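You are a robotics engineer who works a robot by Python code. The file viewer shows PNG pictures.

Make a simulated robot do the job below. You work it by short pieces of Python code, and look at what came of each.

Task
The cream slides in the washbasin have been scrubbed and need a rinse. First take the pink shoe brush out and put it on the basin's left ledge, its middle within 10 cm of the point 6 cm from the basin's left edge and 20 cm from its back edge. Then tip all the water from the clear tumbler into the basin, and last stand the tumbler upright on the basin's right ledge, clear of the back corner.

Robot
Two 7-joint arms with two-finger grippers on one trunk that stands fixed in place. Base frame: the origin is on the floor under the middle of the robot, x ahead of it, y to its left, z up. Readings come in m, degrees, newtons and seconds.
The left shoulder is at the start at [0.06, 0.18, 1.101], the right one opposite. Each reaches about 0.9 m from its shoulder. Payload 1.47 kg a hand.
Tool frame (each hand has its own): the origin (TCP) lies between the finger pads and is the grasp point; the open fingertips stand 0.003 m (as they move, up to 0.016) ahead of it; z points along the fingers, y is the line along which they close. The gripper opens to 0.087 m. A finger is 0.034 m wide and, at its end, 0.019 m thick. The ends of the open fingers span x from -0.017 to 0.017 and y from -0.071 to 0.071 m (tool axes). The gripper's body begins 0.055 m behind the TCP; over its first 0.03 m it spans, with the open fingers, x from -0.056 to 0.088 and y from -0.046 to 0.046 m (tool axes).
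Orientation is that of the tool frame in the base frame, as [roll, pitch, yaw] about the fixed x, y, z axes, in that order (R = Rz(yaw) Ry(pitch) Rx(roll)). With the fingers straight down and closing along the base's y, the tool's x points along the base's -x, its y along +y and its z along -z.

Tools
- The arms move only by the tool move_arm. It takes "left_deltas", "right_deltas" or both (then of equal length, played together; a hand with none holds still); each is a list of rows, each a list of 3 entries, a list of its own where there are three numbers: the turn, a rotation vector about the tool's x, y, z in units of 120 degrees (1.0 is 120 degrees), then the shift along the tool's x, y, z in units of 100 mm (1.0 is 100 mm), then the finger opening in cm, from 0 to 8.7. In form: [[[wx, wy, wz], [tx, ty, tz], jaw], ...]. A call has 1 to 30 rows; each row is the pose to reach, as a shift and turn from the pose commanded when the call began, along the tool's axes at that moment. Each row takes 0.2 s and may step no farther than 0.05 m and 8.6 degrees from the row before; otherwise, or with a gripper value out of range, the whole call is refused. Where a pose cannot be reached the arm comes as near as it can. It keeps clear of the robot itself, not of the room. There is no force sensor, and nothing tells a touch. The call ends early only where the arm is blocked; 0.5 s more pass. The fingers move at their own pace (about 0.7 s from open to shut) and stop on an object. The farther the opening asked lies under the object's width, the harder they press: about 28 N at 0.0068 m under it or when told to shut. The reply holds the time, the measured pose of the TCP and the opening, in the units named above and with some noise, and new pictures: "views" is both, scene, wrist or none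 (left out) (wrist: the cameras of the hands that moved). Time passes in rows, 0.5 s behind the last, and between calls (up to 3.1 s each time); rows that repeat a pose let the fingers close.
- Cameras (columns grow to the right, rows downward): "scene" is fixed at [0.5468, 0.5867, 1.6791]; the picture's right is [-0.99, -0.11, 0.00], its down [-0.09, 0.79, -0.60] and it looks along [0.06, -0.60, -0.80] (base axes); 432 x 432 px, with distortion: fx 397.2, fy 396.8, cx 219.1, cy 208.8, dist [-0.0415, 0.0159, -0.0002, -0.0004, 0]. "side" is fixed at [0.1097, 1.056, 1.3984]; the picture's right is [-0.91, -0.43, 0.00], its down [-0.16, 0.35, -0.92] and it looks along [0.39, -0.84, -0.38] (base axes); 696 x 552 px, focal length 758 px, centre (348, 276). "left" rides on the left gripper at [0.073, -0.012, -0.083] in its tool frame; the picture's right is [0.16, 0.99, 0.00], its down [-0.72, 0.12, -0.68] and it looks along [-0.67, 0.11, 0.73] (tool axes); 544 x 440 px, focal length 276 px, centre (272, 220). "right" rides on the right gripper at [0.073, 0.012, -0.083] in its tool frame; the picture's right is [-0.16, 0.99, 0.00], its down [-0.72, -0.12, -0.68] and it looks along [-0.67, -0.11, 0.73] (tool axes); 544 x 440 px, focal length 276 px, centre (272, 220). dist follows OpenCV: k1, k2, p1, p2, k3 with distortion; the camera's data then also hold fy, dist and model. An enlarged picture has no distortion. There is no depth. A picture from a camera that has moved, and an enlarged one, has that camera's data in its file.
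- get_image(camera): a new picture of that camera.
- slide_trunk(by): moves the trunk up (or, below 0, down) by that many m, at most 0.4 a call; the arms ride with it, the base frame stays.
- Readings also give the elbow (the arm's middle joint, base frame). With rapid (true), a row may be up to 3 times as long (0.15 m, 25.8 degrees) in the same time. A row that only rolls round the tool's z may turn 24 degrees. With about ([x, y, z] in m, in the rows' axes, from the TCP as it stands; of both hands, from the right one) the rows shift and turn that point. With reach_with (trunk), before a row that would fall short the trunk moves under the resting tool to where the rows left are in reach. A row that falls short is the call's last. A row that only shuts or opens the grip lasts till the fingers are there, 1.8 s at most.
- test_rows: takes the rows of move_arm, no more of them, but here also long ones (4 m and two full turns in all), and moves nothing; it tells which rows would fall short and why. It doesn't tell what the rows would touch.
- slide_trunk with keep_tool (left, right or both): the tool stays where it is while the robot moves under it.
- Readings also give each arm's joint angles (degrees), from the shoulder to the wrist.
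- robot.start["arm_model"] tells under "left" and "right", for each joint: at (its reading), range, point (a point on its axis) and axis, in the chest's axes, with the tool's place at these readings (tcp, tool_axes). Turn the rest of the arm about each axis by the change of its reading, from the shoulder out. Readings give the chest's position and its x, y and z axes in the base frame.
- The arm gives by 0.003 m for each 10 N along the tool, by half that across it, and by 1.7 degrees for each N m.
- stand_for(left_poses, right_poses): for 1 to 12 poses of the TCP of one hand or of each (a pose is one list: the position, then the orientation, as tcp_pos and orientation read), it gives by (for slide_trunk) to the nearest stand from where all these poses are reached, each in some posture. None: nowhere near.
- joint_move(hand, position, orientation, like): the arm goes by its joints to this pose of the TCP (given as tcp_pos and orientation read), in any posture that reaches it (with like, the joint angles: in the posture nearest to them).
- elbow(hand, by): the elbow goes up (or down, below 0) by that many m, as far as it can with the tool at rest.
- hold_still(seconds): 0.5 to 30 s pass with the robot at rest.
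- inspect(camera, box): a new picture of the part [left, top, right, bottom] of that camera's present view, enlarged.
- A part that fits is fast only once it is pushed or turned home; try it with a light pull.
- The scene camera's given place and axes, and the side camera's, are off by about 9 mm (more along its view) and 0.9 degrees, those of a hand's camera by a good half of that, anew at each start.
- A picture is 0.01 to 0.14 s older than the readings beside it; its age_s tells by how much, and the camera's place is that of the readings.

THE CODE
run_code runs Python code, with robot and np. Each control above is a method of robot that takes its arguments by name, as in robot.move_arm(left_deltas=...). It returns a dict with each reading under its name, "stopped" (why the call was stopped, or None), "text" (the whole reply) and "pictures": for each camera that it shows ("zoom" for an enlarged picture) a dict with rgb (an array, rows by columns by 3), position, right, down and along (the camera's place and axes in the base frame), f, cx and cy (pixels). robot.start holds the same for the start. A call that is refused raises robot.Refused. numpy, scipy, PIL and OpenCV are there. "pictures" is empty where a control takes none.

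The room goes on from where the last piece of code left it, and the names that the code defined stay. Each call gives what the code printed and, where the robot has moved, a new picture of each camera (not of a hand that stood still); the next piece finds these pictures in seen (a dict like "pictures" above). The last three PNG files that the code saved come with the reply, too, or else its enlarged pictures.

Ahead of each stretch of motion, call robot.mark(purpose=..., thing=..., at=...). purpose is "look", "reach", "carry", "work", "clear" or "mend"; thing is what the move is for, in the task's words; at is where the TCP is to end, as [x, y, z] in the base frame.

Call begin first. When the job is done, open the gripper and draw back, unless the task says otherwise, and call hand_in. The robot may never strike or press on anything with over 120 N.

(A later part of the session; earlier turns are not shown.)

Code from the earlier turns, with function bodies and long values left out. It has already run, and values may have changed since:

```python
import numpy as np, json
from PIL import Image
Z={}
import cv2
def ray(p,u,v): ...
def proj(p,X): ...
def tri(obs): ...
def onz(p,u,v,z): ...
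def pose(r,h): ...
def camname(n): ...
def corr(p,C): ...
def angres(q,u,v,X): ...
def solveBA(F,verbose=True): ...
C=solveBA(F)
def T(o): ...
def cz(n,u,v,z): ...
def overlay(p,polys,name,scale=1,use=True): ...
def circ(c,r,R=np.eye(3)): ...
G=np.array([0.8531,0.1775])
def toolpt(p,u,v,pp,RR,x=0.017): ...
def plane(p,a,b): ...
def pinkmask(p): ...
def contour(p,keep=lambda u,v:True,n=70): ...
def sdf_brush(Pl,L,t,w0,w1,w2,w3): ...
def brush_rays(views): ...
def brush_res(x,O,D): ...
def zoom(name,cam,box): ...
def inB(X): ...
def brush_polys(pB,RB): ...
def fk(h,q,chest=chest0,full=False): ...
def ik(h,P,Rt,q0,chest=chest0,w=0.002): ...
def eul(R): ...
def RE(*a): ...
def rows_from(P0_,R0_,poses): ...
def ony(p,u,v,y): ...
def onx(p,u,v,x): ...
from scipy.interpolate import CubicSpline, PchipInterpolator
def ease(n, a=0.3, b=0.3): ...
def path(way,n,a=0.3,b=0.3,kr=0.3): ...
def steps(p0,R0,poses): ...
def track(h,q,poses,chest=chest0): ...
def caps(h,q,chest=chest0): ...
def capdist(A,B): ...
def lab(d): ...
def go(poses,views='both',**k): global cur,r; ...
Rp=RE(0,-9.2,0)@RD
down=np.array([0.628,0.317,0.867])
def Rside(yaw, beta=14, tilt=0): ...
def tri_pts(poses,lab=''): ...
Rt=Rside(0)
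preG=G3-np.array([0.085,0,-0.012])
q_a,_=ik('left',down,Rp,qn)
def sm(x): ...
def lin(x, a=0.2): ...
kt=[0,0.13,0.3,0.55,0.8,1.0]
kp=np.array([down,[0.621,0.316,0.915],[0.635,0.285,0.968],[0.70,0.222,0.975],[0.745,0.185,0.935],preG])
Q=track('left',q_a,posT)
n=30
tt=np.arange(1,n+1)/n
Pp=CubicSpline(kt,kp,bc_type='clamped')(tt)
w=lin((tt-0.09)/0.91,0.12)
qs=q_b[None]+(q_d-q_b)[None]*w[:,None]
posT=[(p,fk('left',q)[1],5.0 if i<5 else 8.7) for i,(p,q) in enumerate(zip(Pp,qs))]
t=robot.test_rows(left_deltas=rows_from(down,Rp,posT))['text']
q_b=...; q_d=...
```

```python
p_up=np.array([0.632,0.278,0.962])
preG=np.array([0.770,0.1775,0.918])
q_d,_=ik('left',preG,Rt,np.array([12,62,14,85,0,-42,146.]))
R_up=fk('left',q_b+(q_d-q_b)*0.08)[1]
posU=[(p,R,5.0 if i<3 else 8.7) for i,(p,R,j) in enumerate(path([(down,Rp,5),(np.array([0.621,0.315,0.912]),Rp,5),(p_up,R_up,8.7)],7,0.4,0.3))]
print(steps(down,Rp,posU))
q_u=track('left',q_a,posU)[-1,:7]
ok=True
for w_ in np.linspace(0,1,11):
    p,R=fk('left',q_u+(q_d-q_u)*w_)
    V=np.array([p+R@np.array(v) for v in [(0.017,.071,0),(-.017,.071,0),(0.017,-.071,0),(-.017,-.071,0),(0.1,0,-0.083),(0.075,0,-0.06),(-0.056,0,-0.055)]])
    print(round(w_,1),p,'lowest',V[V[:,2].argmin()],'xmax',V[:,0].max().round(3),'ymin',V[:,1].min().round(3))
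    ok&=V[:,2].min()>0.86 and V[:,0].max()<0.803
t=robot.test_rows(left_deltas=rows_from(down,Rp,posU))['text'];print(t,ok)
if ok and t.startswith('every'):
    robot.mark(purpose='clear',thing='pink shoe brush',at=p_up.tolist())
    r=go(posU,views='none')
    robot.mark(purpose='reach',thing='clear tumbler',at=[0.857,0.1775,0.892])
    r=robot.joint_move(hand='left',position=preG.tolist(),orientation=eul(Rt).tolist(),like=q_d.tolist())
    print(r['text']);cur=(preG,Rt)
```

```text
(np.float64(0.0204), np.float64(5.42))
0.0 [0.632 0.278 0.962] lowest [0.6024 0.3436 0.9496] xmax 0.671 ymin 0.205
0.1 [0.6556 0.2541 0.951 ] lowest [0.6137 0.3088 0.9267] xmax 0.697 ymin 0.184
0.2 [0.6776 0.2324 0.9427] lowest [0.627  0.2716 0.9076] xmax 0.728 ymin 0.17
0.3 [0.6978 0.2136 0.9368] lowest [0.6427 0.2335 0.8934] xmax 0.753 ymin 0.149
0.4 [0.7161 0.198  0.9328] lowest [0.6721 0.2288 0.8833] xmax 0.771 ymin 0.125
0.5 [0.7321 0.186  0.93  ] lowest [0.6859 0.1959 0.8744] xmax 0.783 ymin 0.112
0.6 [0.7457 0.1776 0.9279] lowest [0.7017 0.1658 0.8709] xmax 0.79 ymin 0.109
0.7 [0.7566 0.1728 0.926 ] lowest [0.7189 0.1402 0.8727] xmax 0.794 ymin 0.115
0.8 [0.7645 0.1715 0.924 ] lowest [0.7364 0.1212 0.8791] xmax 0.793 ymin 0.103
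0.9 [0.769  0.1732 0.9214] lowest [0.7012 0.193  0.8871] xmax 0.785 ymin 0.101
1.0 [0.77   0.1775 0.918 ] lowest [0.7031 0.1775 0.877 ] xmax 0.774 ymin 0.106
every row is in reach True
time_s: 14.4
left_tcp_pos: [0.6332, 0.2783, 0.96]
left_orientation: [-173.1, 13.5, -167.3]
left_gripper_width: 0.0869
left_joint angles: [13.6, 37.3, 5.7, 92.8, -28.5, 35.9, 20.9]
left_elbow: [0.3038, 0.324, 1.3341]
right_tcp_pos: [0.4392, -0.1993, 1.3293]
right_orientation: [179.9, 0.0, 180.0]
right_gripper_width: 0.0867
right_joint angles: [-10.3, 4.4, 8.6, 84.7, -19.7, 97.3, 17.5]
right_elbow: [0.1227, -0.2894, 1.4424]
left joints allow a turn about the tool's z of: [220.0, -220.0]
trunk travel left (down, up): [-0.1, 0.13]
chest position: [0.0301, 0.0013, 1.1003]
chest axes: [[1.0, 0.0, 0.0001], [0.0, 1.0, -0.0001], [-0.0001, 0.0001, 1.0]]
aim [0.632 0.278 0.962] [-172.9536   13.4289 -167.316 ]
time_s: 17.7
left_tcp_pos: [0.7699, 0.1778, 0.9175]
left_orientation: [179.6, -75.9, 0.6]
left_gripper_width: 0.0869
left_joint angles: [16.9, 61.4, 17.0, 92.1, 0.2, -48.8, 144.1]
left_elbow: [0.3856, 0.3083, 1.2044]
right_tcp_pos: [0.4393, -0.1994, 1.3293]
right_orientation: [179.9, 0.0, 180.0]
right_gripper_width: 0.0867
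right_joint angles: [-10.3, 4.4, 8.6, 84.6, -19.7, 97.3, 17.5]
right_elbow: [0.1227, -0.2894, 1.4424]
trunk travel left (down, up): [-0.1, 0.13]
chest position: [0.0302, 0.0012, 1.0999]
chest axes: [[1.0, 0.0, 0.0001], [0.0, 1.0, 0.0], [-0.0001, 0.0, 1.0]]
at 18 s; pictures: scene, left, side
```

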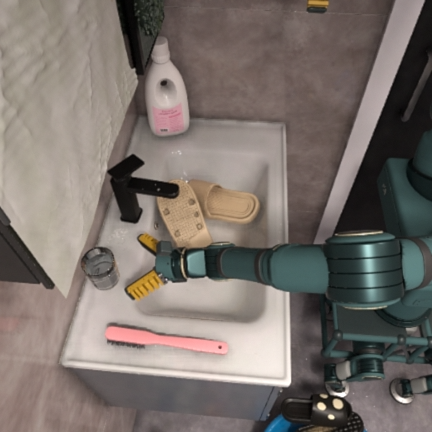

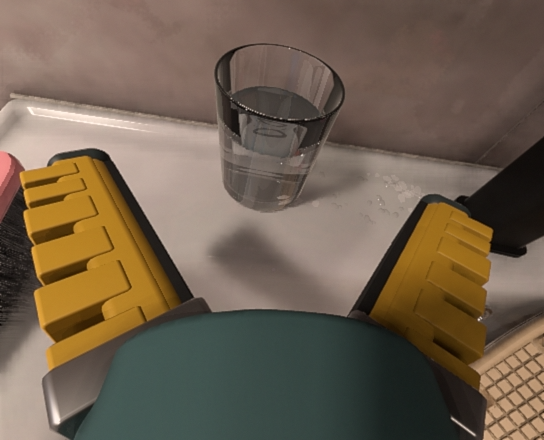

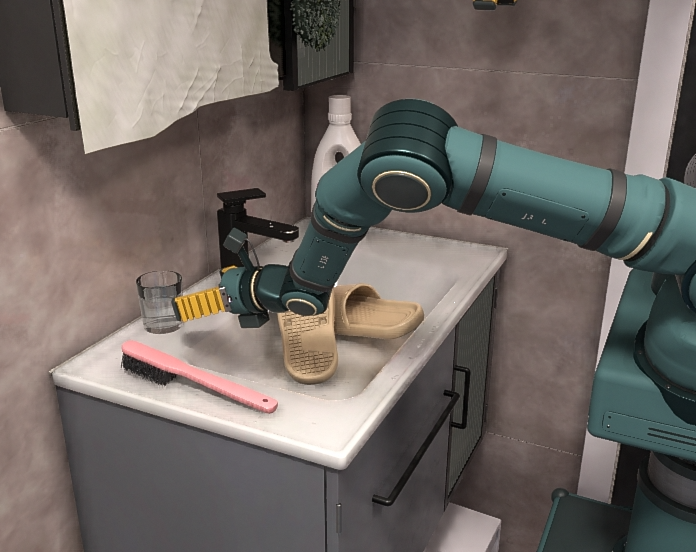

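```python
P5=lab(dict(seen));pL,RL=pose(r,'left')
zoom('z_left_5','left',[170,25,390,225]);zoom('z_side_5','side',[110,215,290,420])
overlay(Z['z_left_5'],[(circ([*G,0.9252],0.036),'red'),(circ([*G,0.8425],0.0315),'red')],'o1.png',1.6)
print('brush ends',T([(P5['side'],124,346),(P5['scene'],106,332)]),T([(P5['side'],276,404),(P5['scene'],229,348)]))
Gt=np.array([0.857,0.1775,0.892])
test=[(Gt,Rt,8.7),(Gt+[-0.01,0,0.03],Rt,0),(np.array([0.70,0.16,0.93]),Rside(-8),0),(np.array([0.625,0.09,0.92]),Rside(-18),0),
 (np.array([0.625,0.07,0.92]),Rside(-18,14,60),0),(np.array([0.625,0.05,0.93]),Rside(-18,14,125),0),(np.array([0.61,0.0,0.93]),Rside(-22,14,60),0),(np.array([0.60,-0.1,0.93]),Rside(-30),0),(np.array([0.58,-0.322,0.92]),Rside(-45),0),(np.array([0.58,-0.322,0.892]),Rside(-45),0),(np.array([0.51,-0.25,0.92]),Rside(-45),0)]
print(robot.test_rows(left_deltas=rows_from(preG,Rt,test))['text'])
print(track('left',np.array(r['left_joint angles']),test).round(0))
```

```text
brush ends (array([0.8092, 0.3171, 0.8831]), array([0.0012, 0.0012])) (array([0.5573, 0.318 , 0.8551]), array([0.0008, 0.0008]))
every row is in reach
[[ 13.  74.  16.  65.  -0. -35. 144.   0.]
 [ 13.  69.  16.  71.   2. -36. 143.   0.]
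 [ 21.  55.  19. 108.  -9. -53. 146.   0.]
 [ 20.  55.  20. 121. -15. -60. 145.   0.]
 [ -2.  59.   3. 120.   1. -80.  96.   0.]
 [-22.  68. -17. 115.   7. -96.  52.   0.]
 [ -7.  61.   7. 120.   5. -81.  93.   0.]
 [  8.  67.  32. 115.  -5. -59. 130.   0.]
 [-13.  82.  34.  89.  -1. -45. 126.   0.]
 [-12.  86.  33.  87.  -4. -46. 127.   0.]
 [ -6.  76.  34. 112.  -4. -59. 127.   0.]]
at 18 s; pictures: scene, side, z_left_5.png, z_side_5.png, o1.png
```

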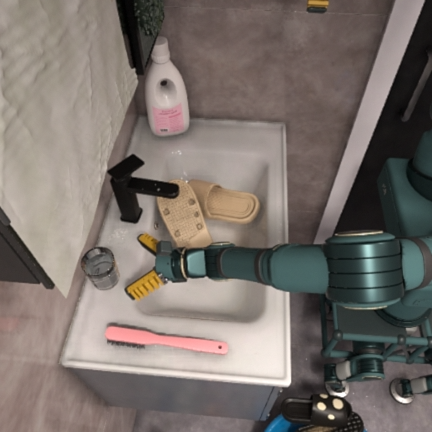

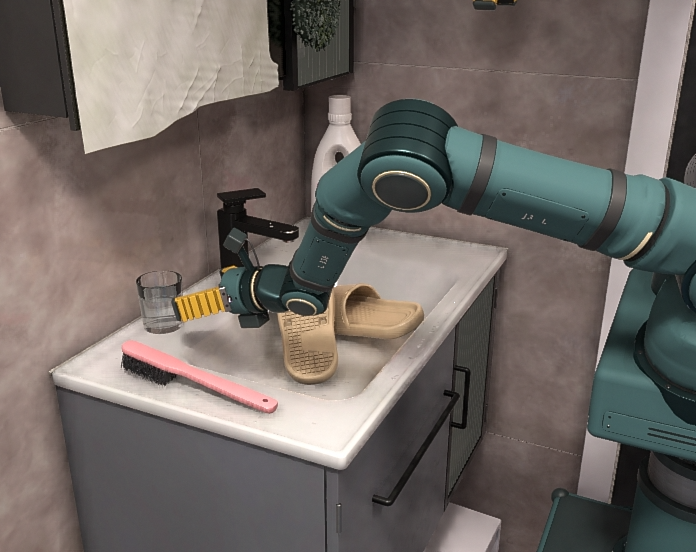

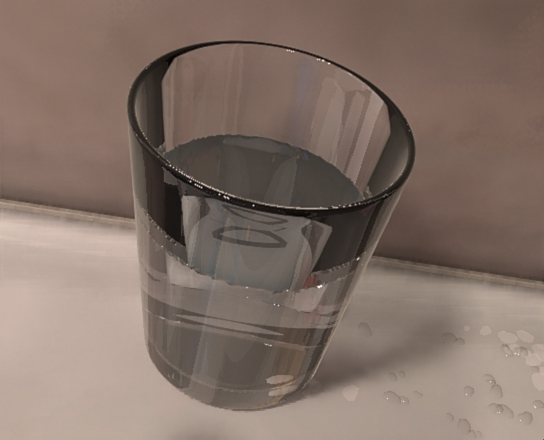

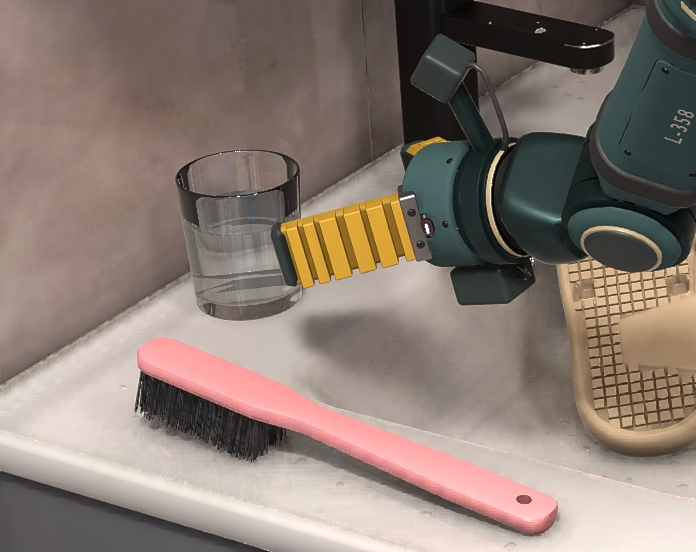

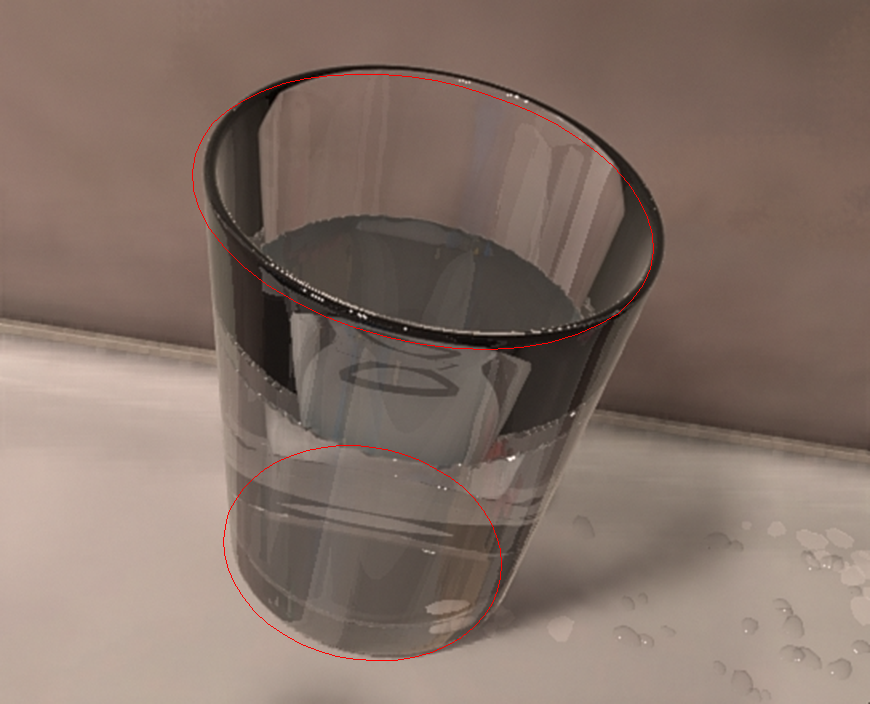

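```python
Gt=np.array([0.8575,0.1757,0.893])
pos=path([(preG,Rt,8.7),(np.array([0.815,0.176,0.901]),Rt,8.7),(Gt,Rt,8.7)],7,0.35,0.55)
pos+=[(Gt,Rt,8.7),(Gt,Rt,4.5)]
robot.mark(purpose='reach',thing='clear tumbler',at=Gt.tolist())
r=go(pos)
zoom('z_side_6','side',[105,230,265,360]);zoom('z_scene_6','scene',[60,220,170,330])
```

```text
time_s: 20.6
left_tcp_pos: [0.8576, 0.1755, 0.8925]
left_orientation: [179.8, -75.9, 0.5]
left_gripper_width: 0.0716
left_joint angles: [13.5, 74.3, 16.5, 64.5, 0.2, -34.6, 143.0]
left_elbow: [0.414, 0.2724, 1.1354]
right_tcp_pos: [0.4394, -0.1994, 1.3293]
right_orientation: [179.9, 0.0, 180.0]
right_gripper_width: 0.0867
right_joint angles: [-10.3, 4.4, 8.6, 84.8, -19.7, 97.2, 17.5]
right_elbow: [0.1227, -0.2894, 1.4424]
left joints allow a turn about the tool's z of: [360.0, -130.0]
trunk travel left (down, up): [-0.1, 0.13]
chest position: [0.0304, 0.0002, 1.1006]
chest axes: [[1.0, 0.0, 0.0], [0.0, 1.0, 0.0], [0.0, 0.0, 1.0]]
aim [0.8575 0.1757 0.893 ] [180. -76.   0.]
at 21 s; pictures: scene, left, side, z_side_6.png, z_scene_6.png
```

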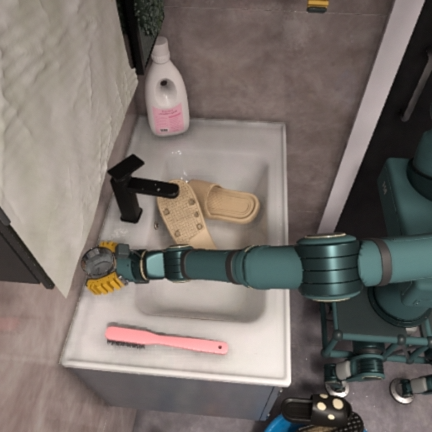

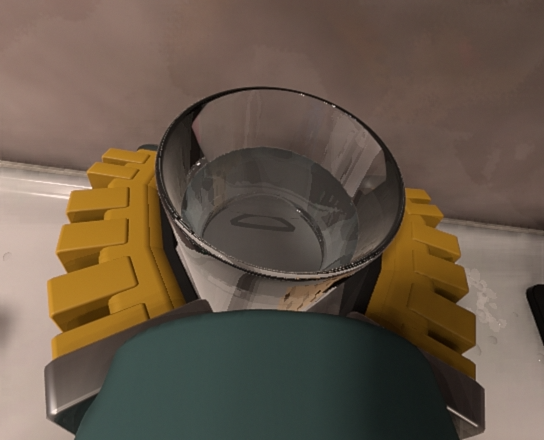

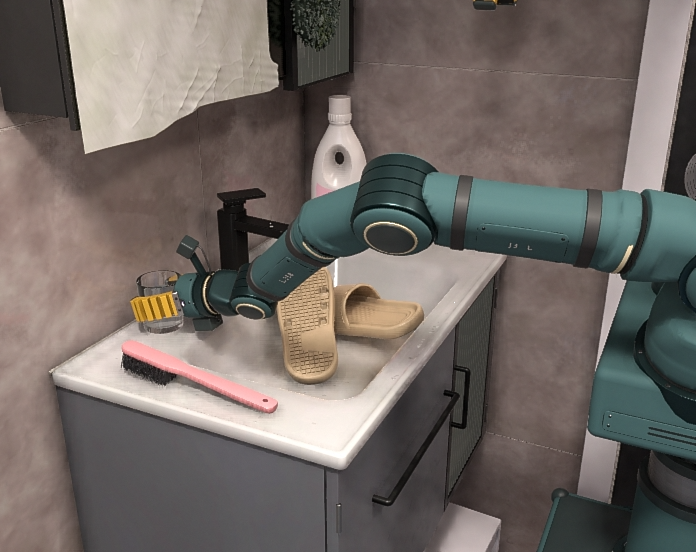

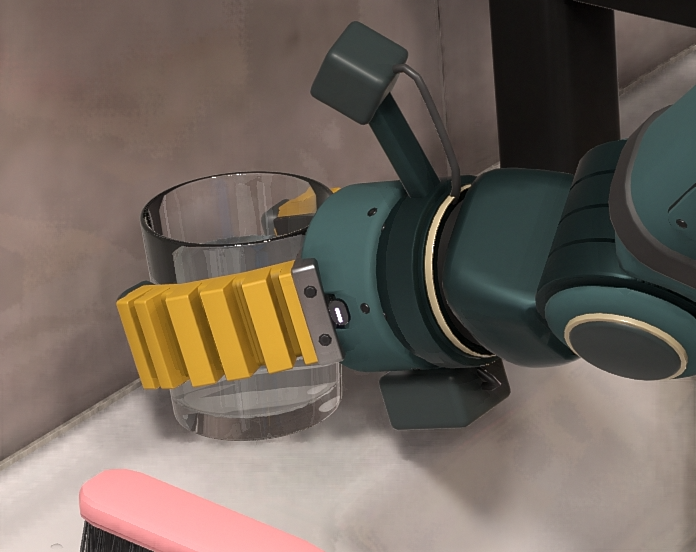

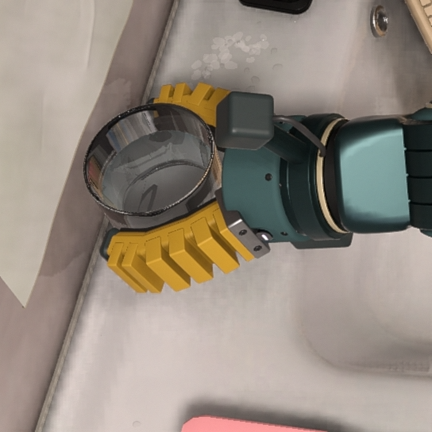

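```python
P6=lab(dict(seen));r6=r
YAW=-12
pP=np.array([0.652,0.092,0.905])
way=[(Gt,Rt,4.5),(Gt+[-0.006,0,0.02],Rt,4.5),(np.array([0.79,0.168,0.922]),Rside(-3),4.5),(np.array([0.70,0.128,0.913]),Rside(-9),4.5),(pP,Rside(YAW),4.5)]
pos=path(way,18,0.4,0.35);print(steps(Gt,Rt,pos))
t=robot.test_rows(left_deltas=rows_from(Gt,Rt,pos))['text'];print(t)
if t.startswith('every'):
    robot.mark(purpose='carry',thing='clear tumbler',at=pP.tolist())
    r=go(pos)
    zoom('z_side_7','side',[190,200,400,400])
```

```text
(np.float64(0.0205), np.float64(1.19))
every row is in reach
time_s: 24.5
left_tcp_pos: [0.6512, 0.0919, 0.9047]
left_orientation: [-179.8, -76.0, -12.3]
left_gripper_width: 0.0469
left_joint angles: [17.0, 58.8, 18.7, 115.3, -8.6, -62.6, 144.1]
left_elbow: [0.3772, 0.3146, 1.2216]
right_tcp_pos: [0.4394, -0.1994, 1.3292]
right_orientation: [179.9, 0.0, 180.0]
right_gripper_width: 0.0867
right_joint angles: [-10.3, 4.3, 8.6, 84.9, -19.7, 97.1, 17.5]
right_elbow: [0.1214, -0.2854, 1.4462]
left joints allow a turn about the tool's z of: [360.0, -120.0]
trunk travel left (down, up): [-0.1, 0.13]
chest position: [0.0304, 0.0002, 1.1011]
chest axes: [[1.0, 0.0, 0.0], [0.0, 1.0, 0.0], [0.0, 0.0, 1.0]]
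aim [0.652 0.092 0.905] [180. -76. -12.]
at 25 s; pictures: scene, left, side, z_side_7.png
```

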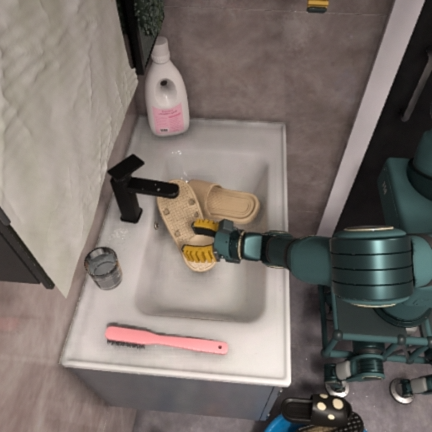

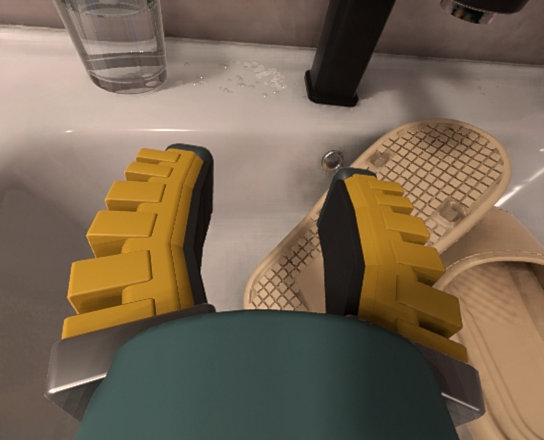

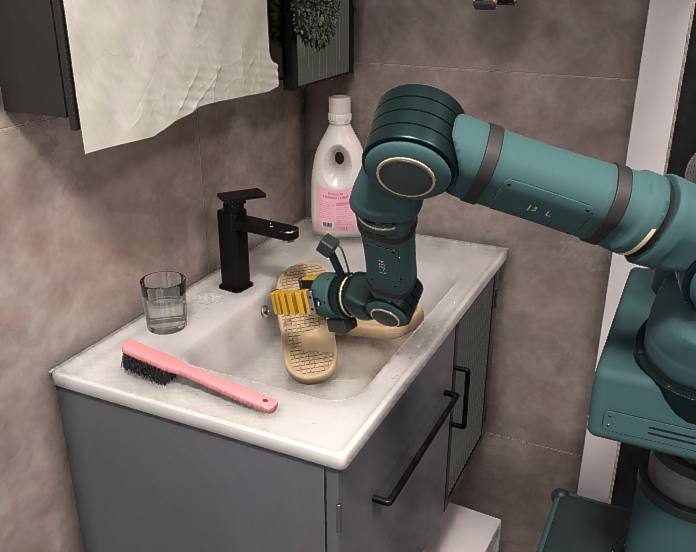

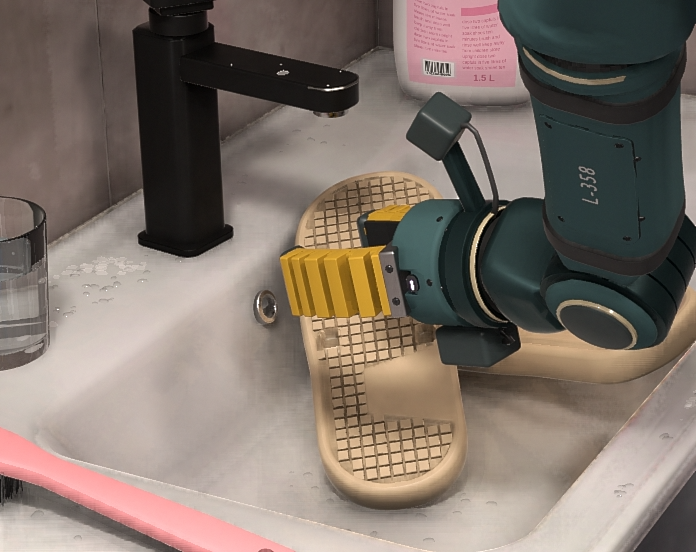

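```python
P7=lab(dict(seen))
zoom('z_side_8','side',[100,245,220,355]);zoom('z_scene_8','scene',[60,225,145,310]);zoom('z_left_8','left',[30,0,230,150])
```

```text
at 25 s; pictures: z_side_8.png, z_scene_8.png, z_left_8.png
```

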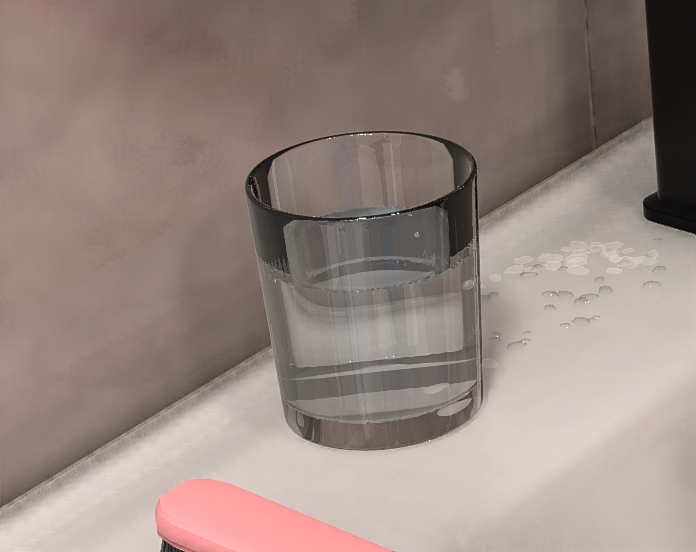

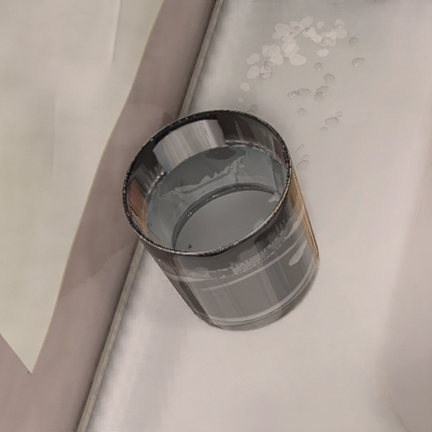

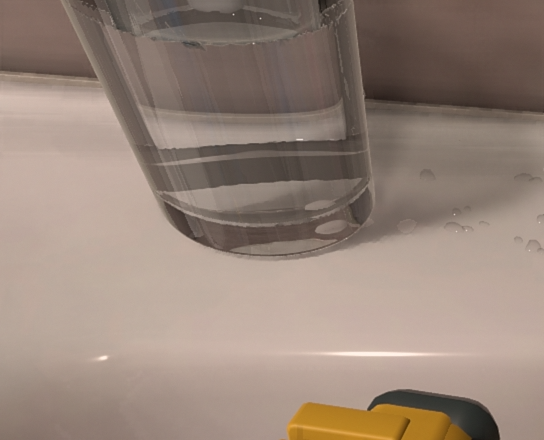

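```python
print('rim now',T([(Z['z_side_8'],362.5,175.5),(Z['z_scene_8'],207.5,183)]))
print('rim gripped',T([(Z['z_side_6'],238,209),(Z['z_scene_6'],150,159)]))
def up(p,box,f): 
    im=Image.fromarray(p['rgb']).crop(box);return im.resize((int(im.width*f),int(im.height*f)),Image.LANCZOS)
a=up(P6['left'],(30,80,510,380),2.4);b=up(P7['left'],(30,80,510,380),2.4)
im=Image.new('RGB',(a.width,a.height*2));im.paste(a,(0,0));im.paste(b,(0,a.height));im.save('o1.png')
up(Z['z_scene_6'],(60,50,300,320),4).save('o2.png')
zoom('z_scene_9','scene',[170,205,245,280]);up(Z['z_scene_9'],(0,0,432,432),2).save('o3.png')
```

```text
rim now (array([0.846 , 0.1776, 0.9255]), array([0.0004, 0.0004]))
rim gripped (array([0.8529, 0.1775, 0.9256]), array([0.0002, 0.0002]))
at 25 s; pictures: o2.png, z_scene_9.png, o3.png
```

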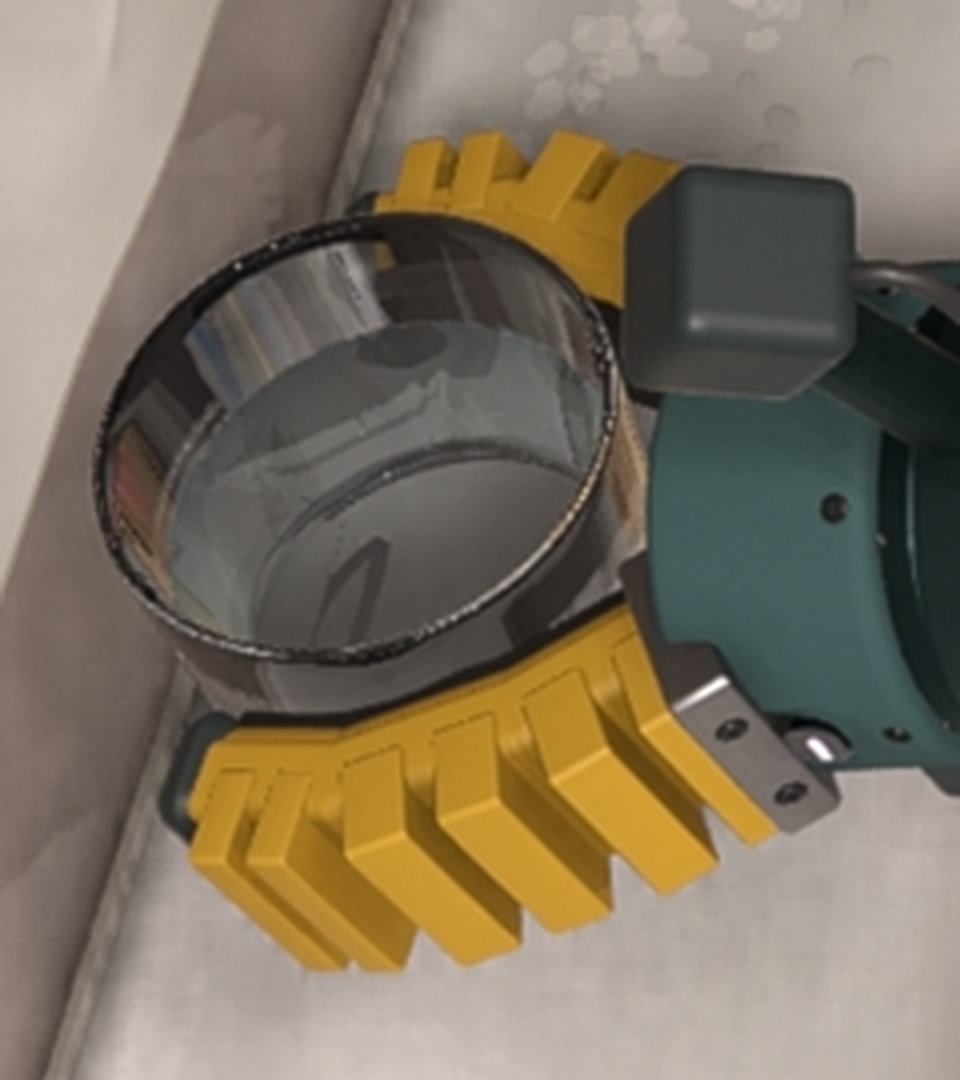

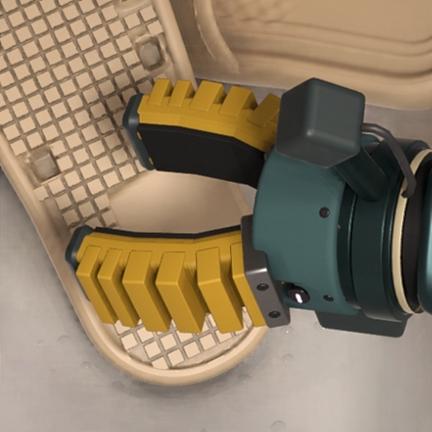

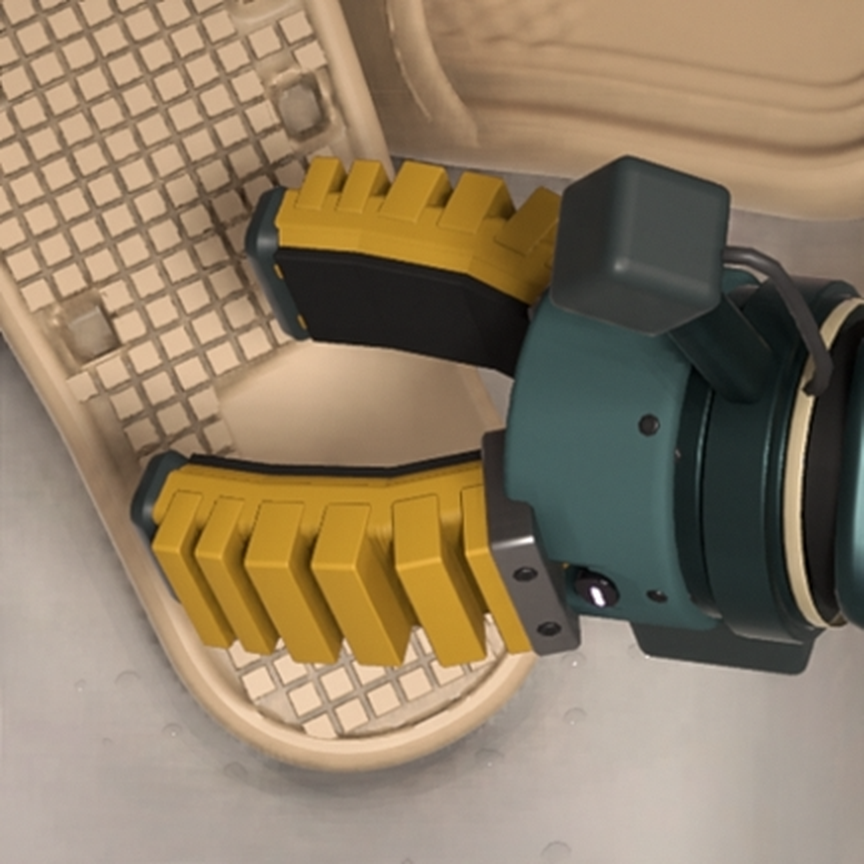

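```python
p6,R6=pose(r6,'left')
for nme,a,b,loc in (('b1',(311,291),(243,232),(0.0094,-0.036,-0.0706)),('b2',(324,340),(258,248),(-0.0094,-0.036,-0.0706)),('c',(365,308),(284,233),(0,-0.0348,-0.0893)),('d',(372,212),(269,177),(0.0301,-0.0174,-0.0893))):
    X,e=T([(Z['z_side_6'],*a),(Z['z_scene_6'],*b)]);print(nme,X,'cam - robot',(X-(p6+R6@np.array(loc)))*1000,e*1000)
for yy in (0.015,0.02):
  for u,v in [(386,428),(470,428),(381,375)]:
    X=ony(Z['z_side_6'],u,v,p6[1]+yy);print('box',yy,X,R6.T@(X-p6))
# tumbler in the hand picture of the failed grip
q=corr(P6['left'],C)
pts=np.array([onz(q,u,v,0.9255) for u,v in [(157,168),(406,203),(270,86),(300,278),(190,110),(380,140),(190,245),(380,255)]])
A=np.c_[2*pts[:,:2],np.ones(len(pts))];c_=np.linalg.lstsq(A,(pts[:,:2]**2).sum(1),rcond=None)[0];print(c_[:2],np.sqrt(c_[2]+c_[0]**2+c_[1]**2))
```

```text
b1 [0.7927 0.2137 0.9186] cam - robot [ 1.5184  2.5209 -0.2134] [0.0307 0.0307]
b2 [0.7884 0.2139 0.9001] cam - robot [ 1.738   2.7454 -0.4482] [0.3183 0.3183]
c [0.7716 0.2106 0.9148] cam - robot [0.757  0.7725 0.5843] [0.0698 0.0698]
d [0.7784 0.193  0.9442] cam - robot [0.1912 0.4339 0.7369] [0.2087 0.2087]
box 0.015 [0.7828 0.1905 0.8548] [-0.0547 -0.0154 -0.0633]
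box 0.015 [0.7446 0.1905 0.8632] [-0.0559 -0.0156 -0.1024]
box 0.015 [0.783  0.1905 0.8767] [-0.0334 -0.0154 -0.0684]
box 0.02 [0.7789 0.1955 0.858 ] [-0.0526 -0.0204 -0.0678]
box 0.02 [0.7409 0.1955 0.8664] [-0.0537 -0.0206 -0.1067]
box 0.02 [0.7791 0.1955 0.8798] [-0.0314 -0.0204 -0.073 ]
[0.8549 0.1746] 0.0367073755560254
at 25 s; pictures: none, as the robot has not moved
```

```python
BETA=9
Rt=Rside(0,BETA)
Gt=np.array([0.8545,0.1767,0.8965])
way=[(pP,Rside(YAW),8.7),(np.array([0.715,0.152,0.906]),Rside(-4,12),8.7),(np.array([0.785,0.1765,0.902]),Rside(0,9.5),8.7),(Gt,Rt,8.7)]
pos=path(way,13,0.25,0.5);print(steps(*cur,pos))
pos+=[(Gt,Rt,8.7),(Gt,Rt,0)]
t=robot.test_rows(left_deltas=rows_from(*cur,pos))['text'];print(t)
if t.startswith('every'):
    robot.mark(purpose='mend',thing='clear tumbler',at=Gt.tolist())
    r=go(pos)
    zoom('z_side_10','side',[105,230,265,360]);zoom('z_scene_10','scene',[70,225,150,305])
```

```text
(np.float64(0.0252), np.float64(2.27))
every row is in reach
time_s: 28.8
left_tcp_pos: [0.8537, 0.1757, 0.8955]
left_orientation: [178.9, -80.9, 1.1]
left_gripper_width: 0.0727
left_joint angles: [15.1, 75.3, 18.2, 65.5, -6.8, -39.8, 146.6]
left_elbow: [0.4109, 0.2777, 1.1271]
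right_tcp_pos: [0.4394, -0.1995, 1.3292]
right_orientation: [179.9, 0.0, 180.0]
right_gripper_width: 0.0867
right_joint angles: [-10.3, 4.4, 8.6, 84.8, -19.7, 97.2, 17.5]
right_elbow: [0.1242, -0.2884, 1.445]
left joints allow a turn about the tool's z of: [360.0, -120.0]
trunk travel left (down, up): [-0.1, 0.13]
chest position: [0.0304, 0.0002, 1.1007]
chest axes: [[1.0, 0.0, 0.0], [0.0, 1.0, 0.0], [0.0, 0.0, 1.0]]
aim [0.8545 0.1767 0.8965] [180. -81.   0.]
at 29 s; pictures: scene, left, side, z_side_10.png, z_scene_10.png
```

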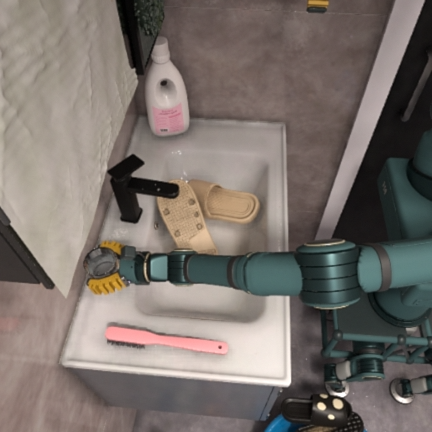

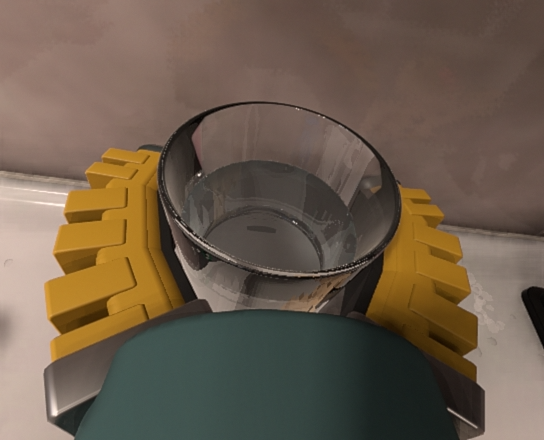

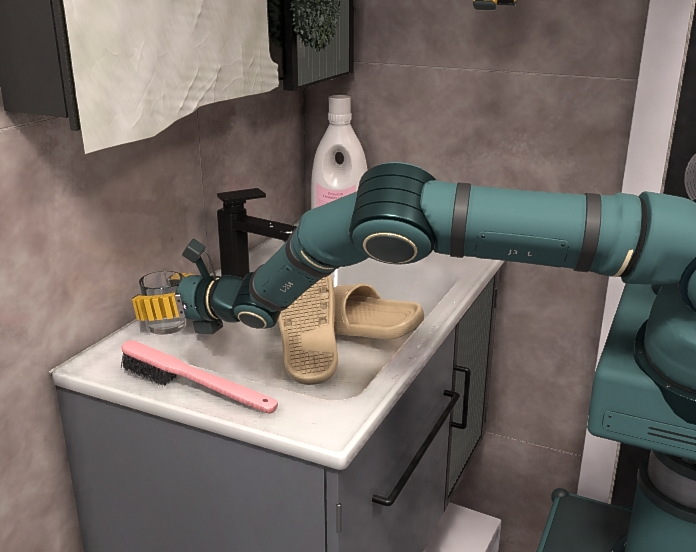

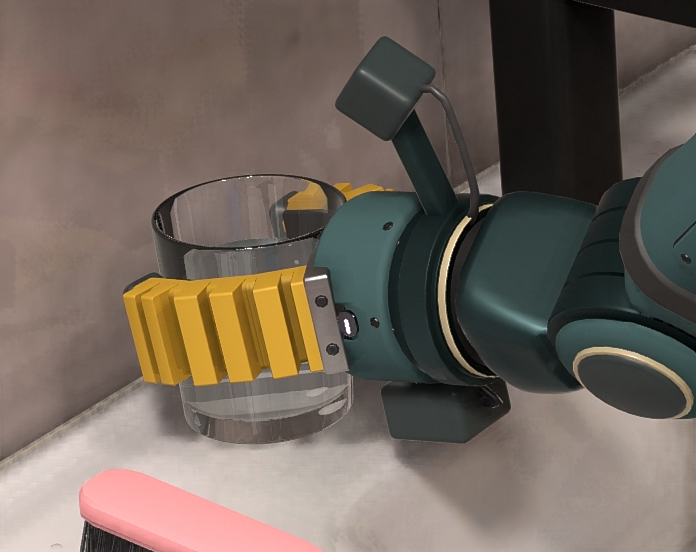

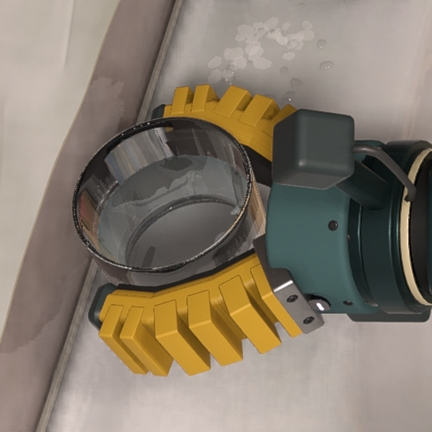

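```python
P10=lab(dict(seen));r10=r;p10,R10=pose(r,'left')
print('rim',T([(Z['z_side_10'],250,212),(Z['z_scene_10'],163,195)]))
zoom('z_left_10a','left',[80,120,260,330]);zoom('z_left_10b','left',[310,140,490,350])
up(Z['z_scene_10'],(50,60,370,400),3).save('o1.png')
```

```text
rim (array([0.8473, 0.1781, 0.9256]), array([0.0002, 0.0002]))
at 29 s; pictures: z_left_10a.png, z_left_10b.png, o1.png
```

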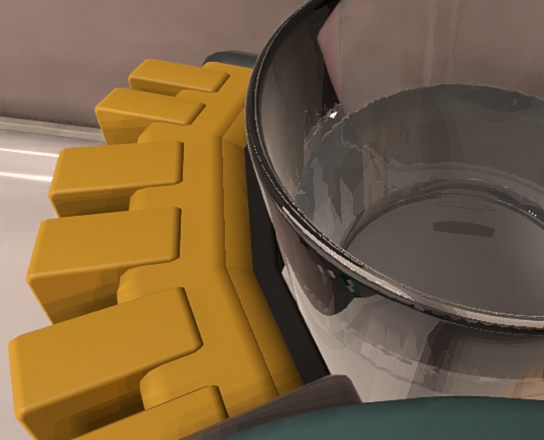

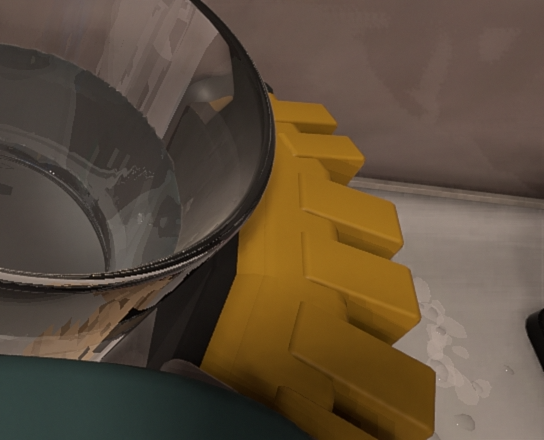

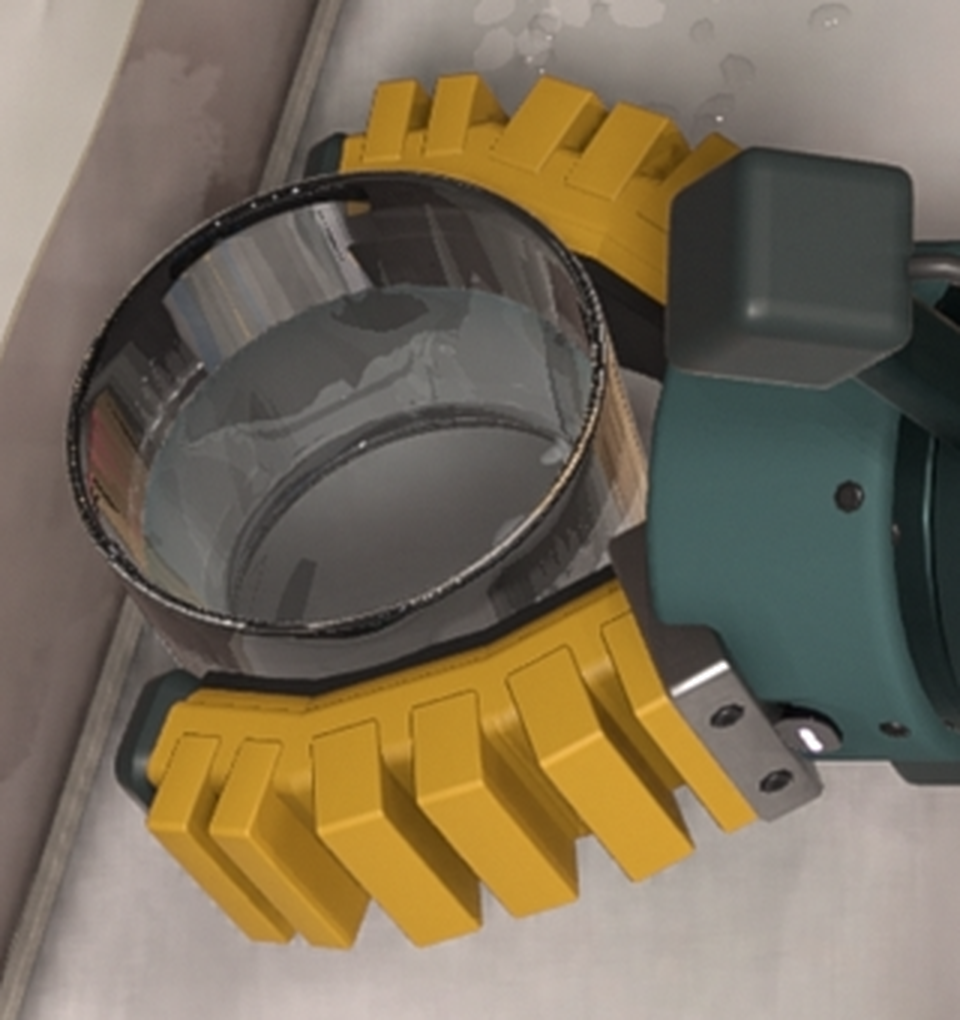

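```python
c10=np.array([0.8473,0.1781,0.0])-[0.0005,0.0006,0]
def toolcirc(pp,RR,c,xt):
    # tumbler axis point where tool x = xt
    z=pp[2]+(xt-(c[:2]-pp[:2])@RR[:2,0])/RR[2,0];return RR.T@(np.array([c[0],c[1],z])-pp),0.0315+0.0045*(z-0.8425)/0.083
ct,rr=toolcirc(p10,R10,c10,0.016);print('centre',ct,rr,toolcirc(p10,R10,c10,-0.016))
L_=[toolpt(Z['z_scene_10'],50+u/3,60+v/3,p10,R10,0.016) for u,v in [(613,570),(485,630),(325,680),(205,675)]]
print('left inner',np.array(L_));
for a,b in zip(L_[:-1],L_[1:]):
    d=(b-a)[1:];d/=np.linalg.norm(d);w=(ct-a)[1:];print('angle',np.degrees(np.arctan2(-d[0],d[1])).round(1),'gap',abs(d[0]*w[1]-d[1]*w[0])-rr,'at',w@d,'len',np.linalg.norm(b-a))
print('left y/b',np.array([toolpt(Z['z_scene_10'],50+u/3,60+v/3,p10,R10,0.017) for u,v in [(612,582),(485,645),(320,697),(200,690)]]))
print('right y/b',np.array([toolpt(Z['z_scene_10'],50+u/3,60+v/3,p10,R10,0.017) for u,v in [(668,305),(597,258)]]))
print('hand L y/b',np.array([toolpt(Z['z_left_10a'],u,v,p10,R10,0.017) for u,v in [(303,387),(253,273),(245,150)]]))
print('hand R y/b',np.array([toolpt(Z['z_left_10b'],u,v,p10,R10,0.017) for u,v in [(202,362),(237,273)]]))
```

```text
centre [ 0.016  -0.0017 -0.0095] 0.035311630574789525 (array([-0.016 , -0.0018, -0.0044]), np.float64(0.03355457618971366))
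left inner [[ 0.016  -0.0206 -0.0501]
 [ 0.016  -0.0295 -0.0342]
 [ 0.016  -0.0369 -0.0134]
 [ 0.016  -0.0362  0.0041]]
angle 29.4 gap 0.0009531011990824151 at 0.026085080236151987 len 0.018232617997721783
angle 19.7 gap -0.000891754542276961 at 0.01385871811327863 len 0.02208958456146065
angle -2.3 gap -0.00030997704989554897 at 0.005230609821485208 len 0.01750183662459054
left y/b [[ 0.017  -0.0229 -0.0509]
 [ 0.017  -0.0322 -0.0353]
 [ 0.017  -0.0399 -0.014 ]
 [ 0.017  -0.039   0.0035]]
right y/b [[ 0.017   0.0197 -0.0481]
 [ 0.017   0.0273 -0.0357]]
hand L y/b [[ 0.017  -0.0201 -0.0513]
 [ 0.017  -0.029  -0.0371]
 [ 0.017  -0.0365 -0.0145]]
hand R y/b [[ 0.017   0.0215 -0.0498]
 [ 0.017   0.0299 -0.0365]]
at 29 s; pictures: none, as the robot has not moved
```

```python
up1=Gt+[0,0,0.012]
robot.mark(purpose='carry',thing='clear tumbler',at=pP.tolist())
r=go(path([(Gt,Rt,0),(up1,Rt,0)],4,0.5,0.5))
zoom('z_side_11','side',[105,230,265,360]);zoom('z_scene_11','scene',[70,225,150,305])
```

```text
time_s: 29.9
left_tcp_pos: [0.856, 0.1767, 0.9091]
left_orientation: [179.0, -80.9, 0.8]
left_gripper_width: 0.0727
left_joint angles: [15.0, 73.7, 18.4, 66.8, -5.8, -39.5, 145.8]
left_elbow: [0.4104, 0.2806, 1.1367]
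right_tcp_pos: [0.4396, -0.1994, 1.3292]
right_orientation: [179.9, 0.0, 180.0]
right_gripper_width: 0.0867
right_joint angles: [-10.3, 4.4, 8.6, 84.8, -19.7, 97.2, 17.5]
right_elbow: [0.1242, -0.2884, 1.445]
left joints allow a turn about the tool's z of: [360.0, -120.0]
trunk travel left (down, up): [-0.1, 0.13]
chest position: [0.0306, 0.0002, 1.1007]
chest axes: [[1.0, 0.0, -0.0002], [0.0, 1.0, 0.0], [0.0002, 0.0, 1.0]]
aim [0.8545 0.1767 0.9085] [180. -81.   0.]
at 30 s; pictures: scene, left, side, z_side_11.png, z_scene_11.png
```

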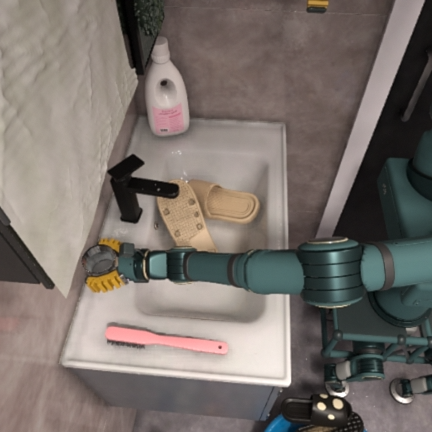

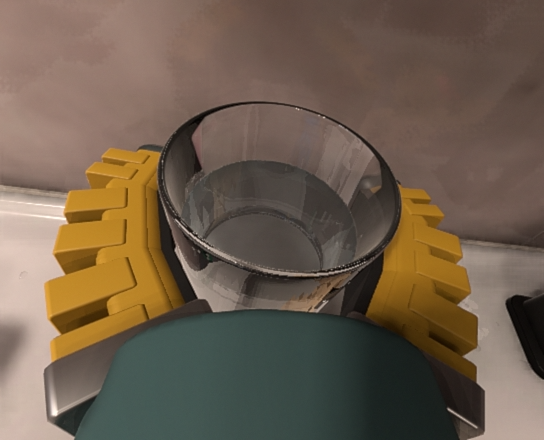

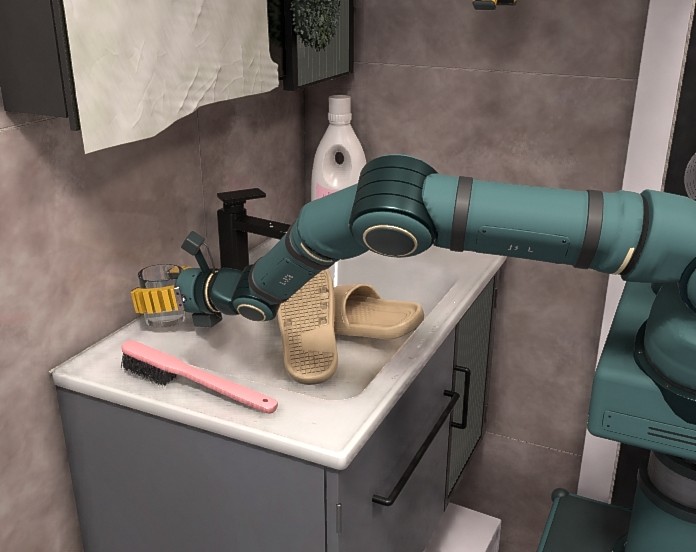

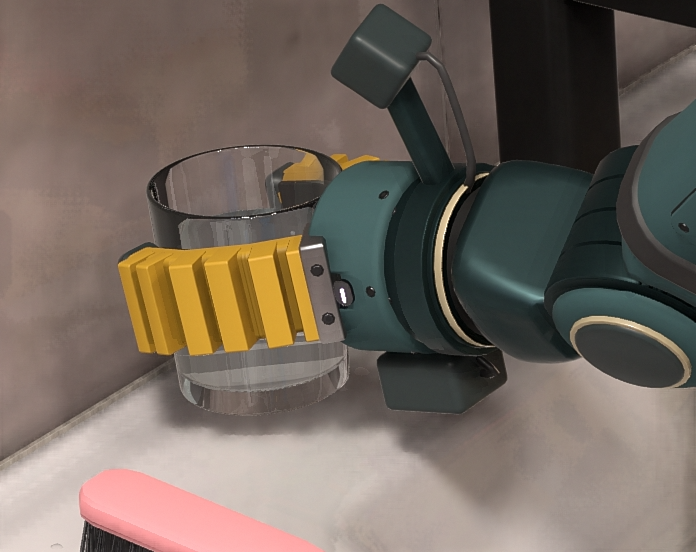

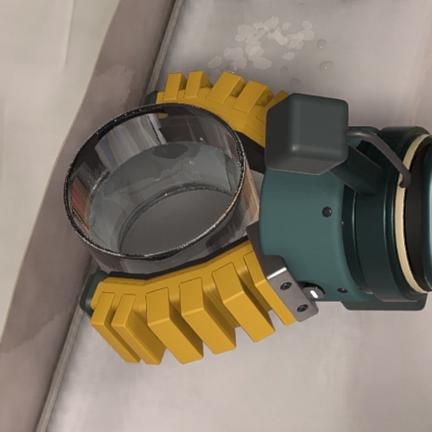

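```python
P11=lab(dict(seen))
def rimshift(pa,pb):
    out=[]
    for (u,v) in [(262,102),(330,118),(195,120),(398,200),(165,195),(290,274),(230,262),(350,265)]:
        A=cv2.cvtColor(pa['rgb'],cv2.COLOR_RGB2GRAY).astype(np.float32);B=cv2.cvtColor(pb['rgb'],cv2.COLOR_RGB2GRAY).astype(np.float32)
        nrm=np.array([(u-280)/120**2,(v-188)/85**2]);nrm/=np.linalg.norm(nrm);tg=np.array([-nrm[1],nrm[0]])
        def prof(I,o):
            tt=np.arange(-5,5.01,0.25)+o;g=np.array([u,v])+tt[:,None,None]*nrm+np.arange(-4,5)[None,:,None]*tg
            x=cv2.remap(I,g[...,0].astype(np.float32),g[...,1].astype(np.float32),cv2.INTER_LINEAR).mean(1);x=x-x.mean();return x/np.linalg.norm(x)
        oo=np.arange(-8,8.01,0.1);out.append(round(oo[np.argmax([prof(A,0)@prof(B,o) for o in oo])],1))
    return out
print(rimshift(P10['left'],P11['left']))
g=robot.get_image(camera='left');print(g['text']);print(rimshift(P10['left'],g['pictures']['left']))
```

```text
[np.float64(-0.0), np.float64(0.1), np.float64(-0.0), np.float64(-0.0), np.float64(-0.0), np.float64(-0.1), np.float64(-0.1), np.float64(-0.0)]
taken
[np.float64(-0.0), np.float64(0.1), np.float64(-0.0), np.float64(-0.0), np.float64(-0.0), np.float64(-0.1), np.float64(-0.1), np.float64(-0.0)]
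at 30 s; pictures: none, as the robot has not moved
```

```python
pP=np.array([0.655,0.092,0.906])
way=[(up1,Rt,0),(np.array([0.795,0.169,0.914]),Rside(-3,BETA),0),(np.array([0.705,0.128,0.91]),Rside(-9,BETA),0),(pP,Rside(YAW,BETA),0)]
pos=path(way,16,0.4,0.4);print(steps(*cur,pos))
t=robot.test_rows(left_deltas=rows_from(*cur,pos))['text'];print(t)
if t.startswith('every'):
    robot.mark(purpose='carry',thing='clear tumbler',at=pP.tolist())
    r=go(pos)
    print(rimshift(P10['left'],r['pictures']['left']))
    zoom('z_side_12','side',[190,200,400,400])
```

```text
(np.float64(0.0199), np.float64(1.24))
every row is in reach
time_s: 33.4
left_tcp_pos: [0.6554, 0.0914, 0.9067]
left_orientation: [179.5, -80.9, -11.6]
left_gripper_width: 0.0727
left_joint angles: [18.5, 61.0, 19.3, 114.3, -13.3, -67.0, 144.6]
left_elbow: [0.3819, 0.3205, 1.2028]
right_tcp_pos: [0.4397, -0.1995, 1.3291]
right_orientation: [179.9, 0.0, 180.0]
right_gripper_width: 0.0867
right_joint angles: [-10.3, 4.4, 8.6, 84.6, -19.7, 97.4, 17.5]
right_elbow: [0.1242, -0.2884, 1.445]
left joints allow a turn about the tool's z of: [360.0, -120.0]
trunk travel left (down, up): [-0.1, 0.13]
chest position: [0.0301, 0.0008, 1.0995]
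chest axes: [[1.0, -0.0001, -0.0002], [0.0001, 1.0, 0.0], [0.0002, 0.0, 1.0]]
aim [0.655 0.092 0.906] [180. -81. -12.]
[np.float64(-0.0), np.float64(4.4), np.float64(0.2), np.float64(0.6), np.float64(-0.3), np.float64(-0.4), np.float64(-0.4), np.float64(-0.3)]
at 33 s; pictures: scene, left, side, z_side_12.png
```

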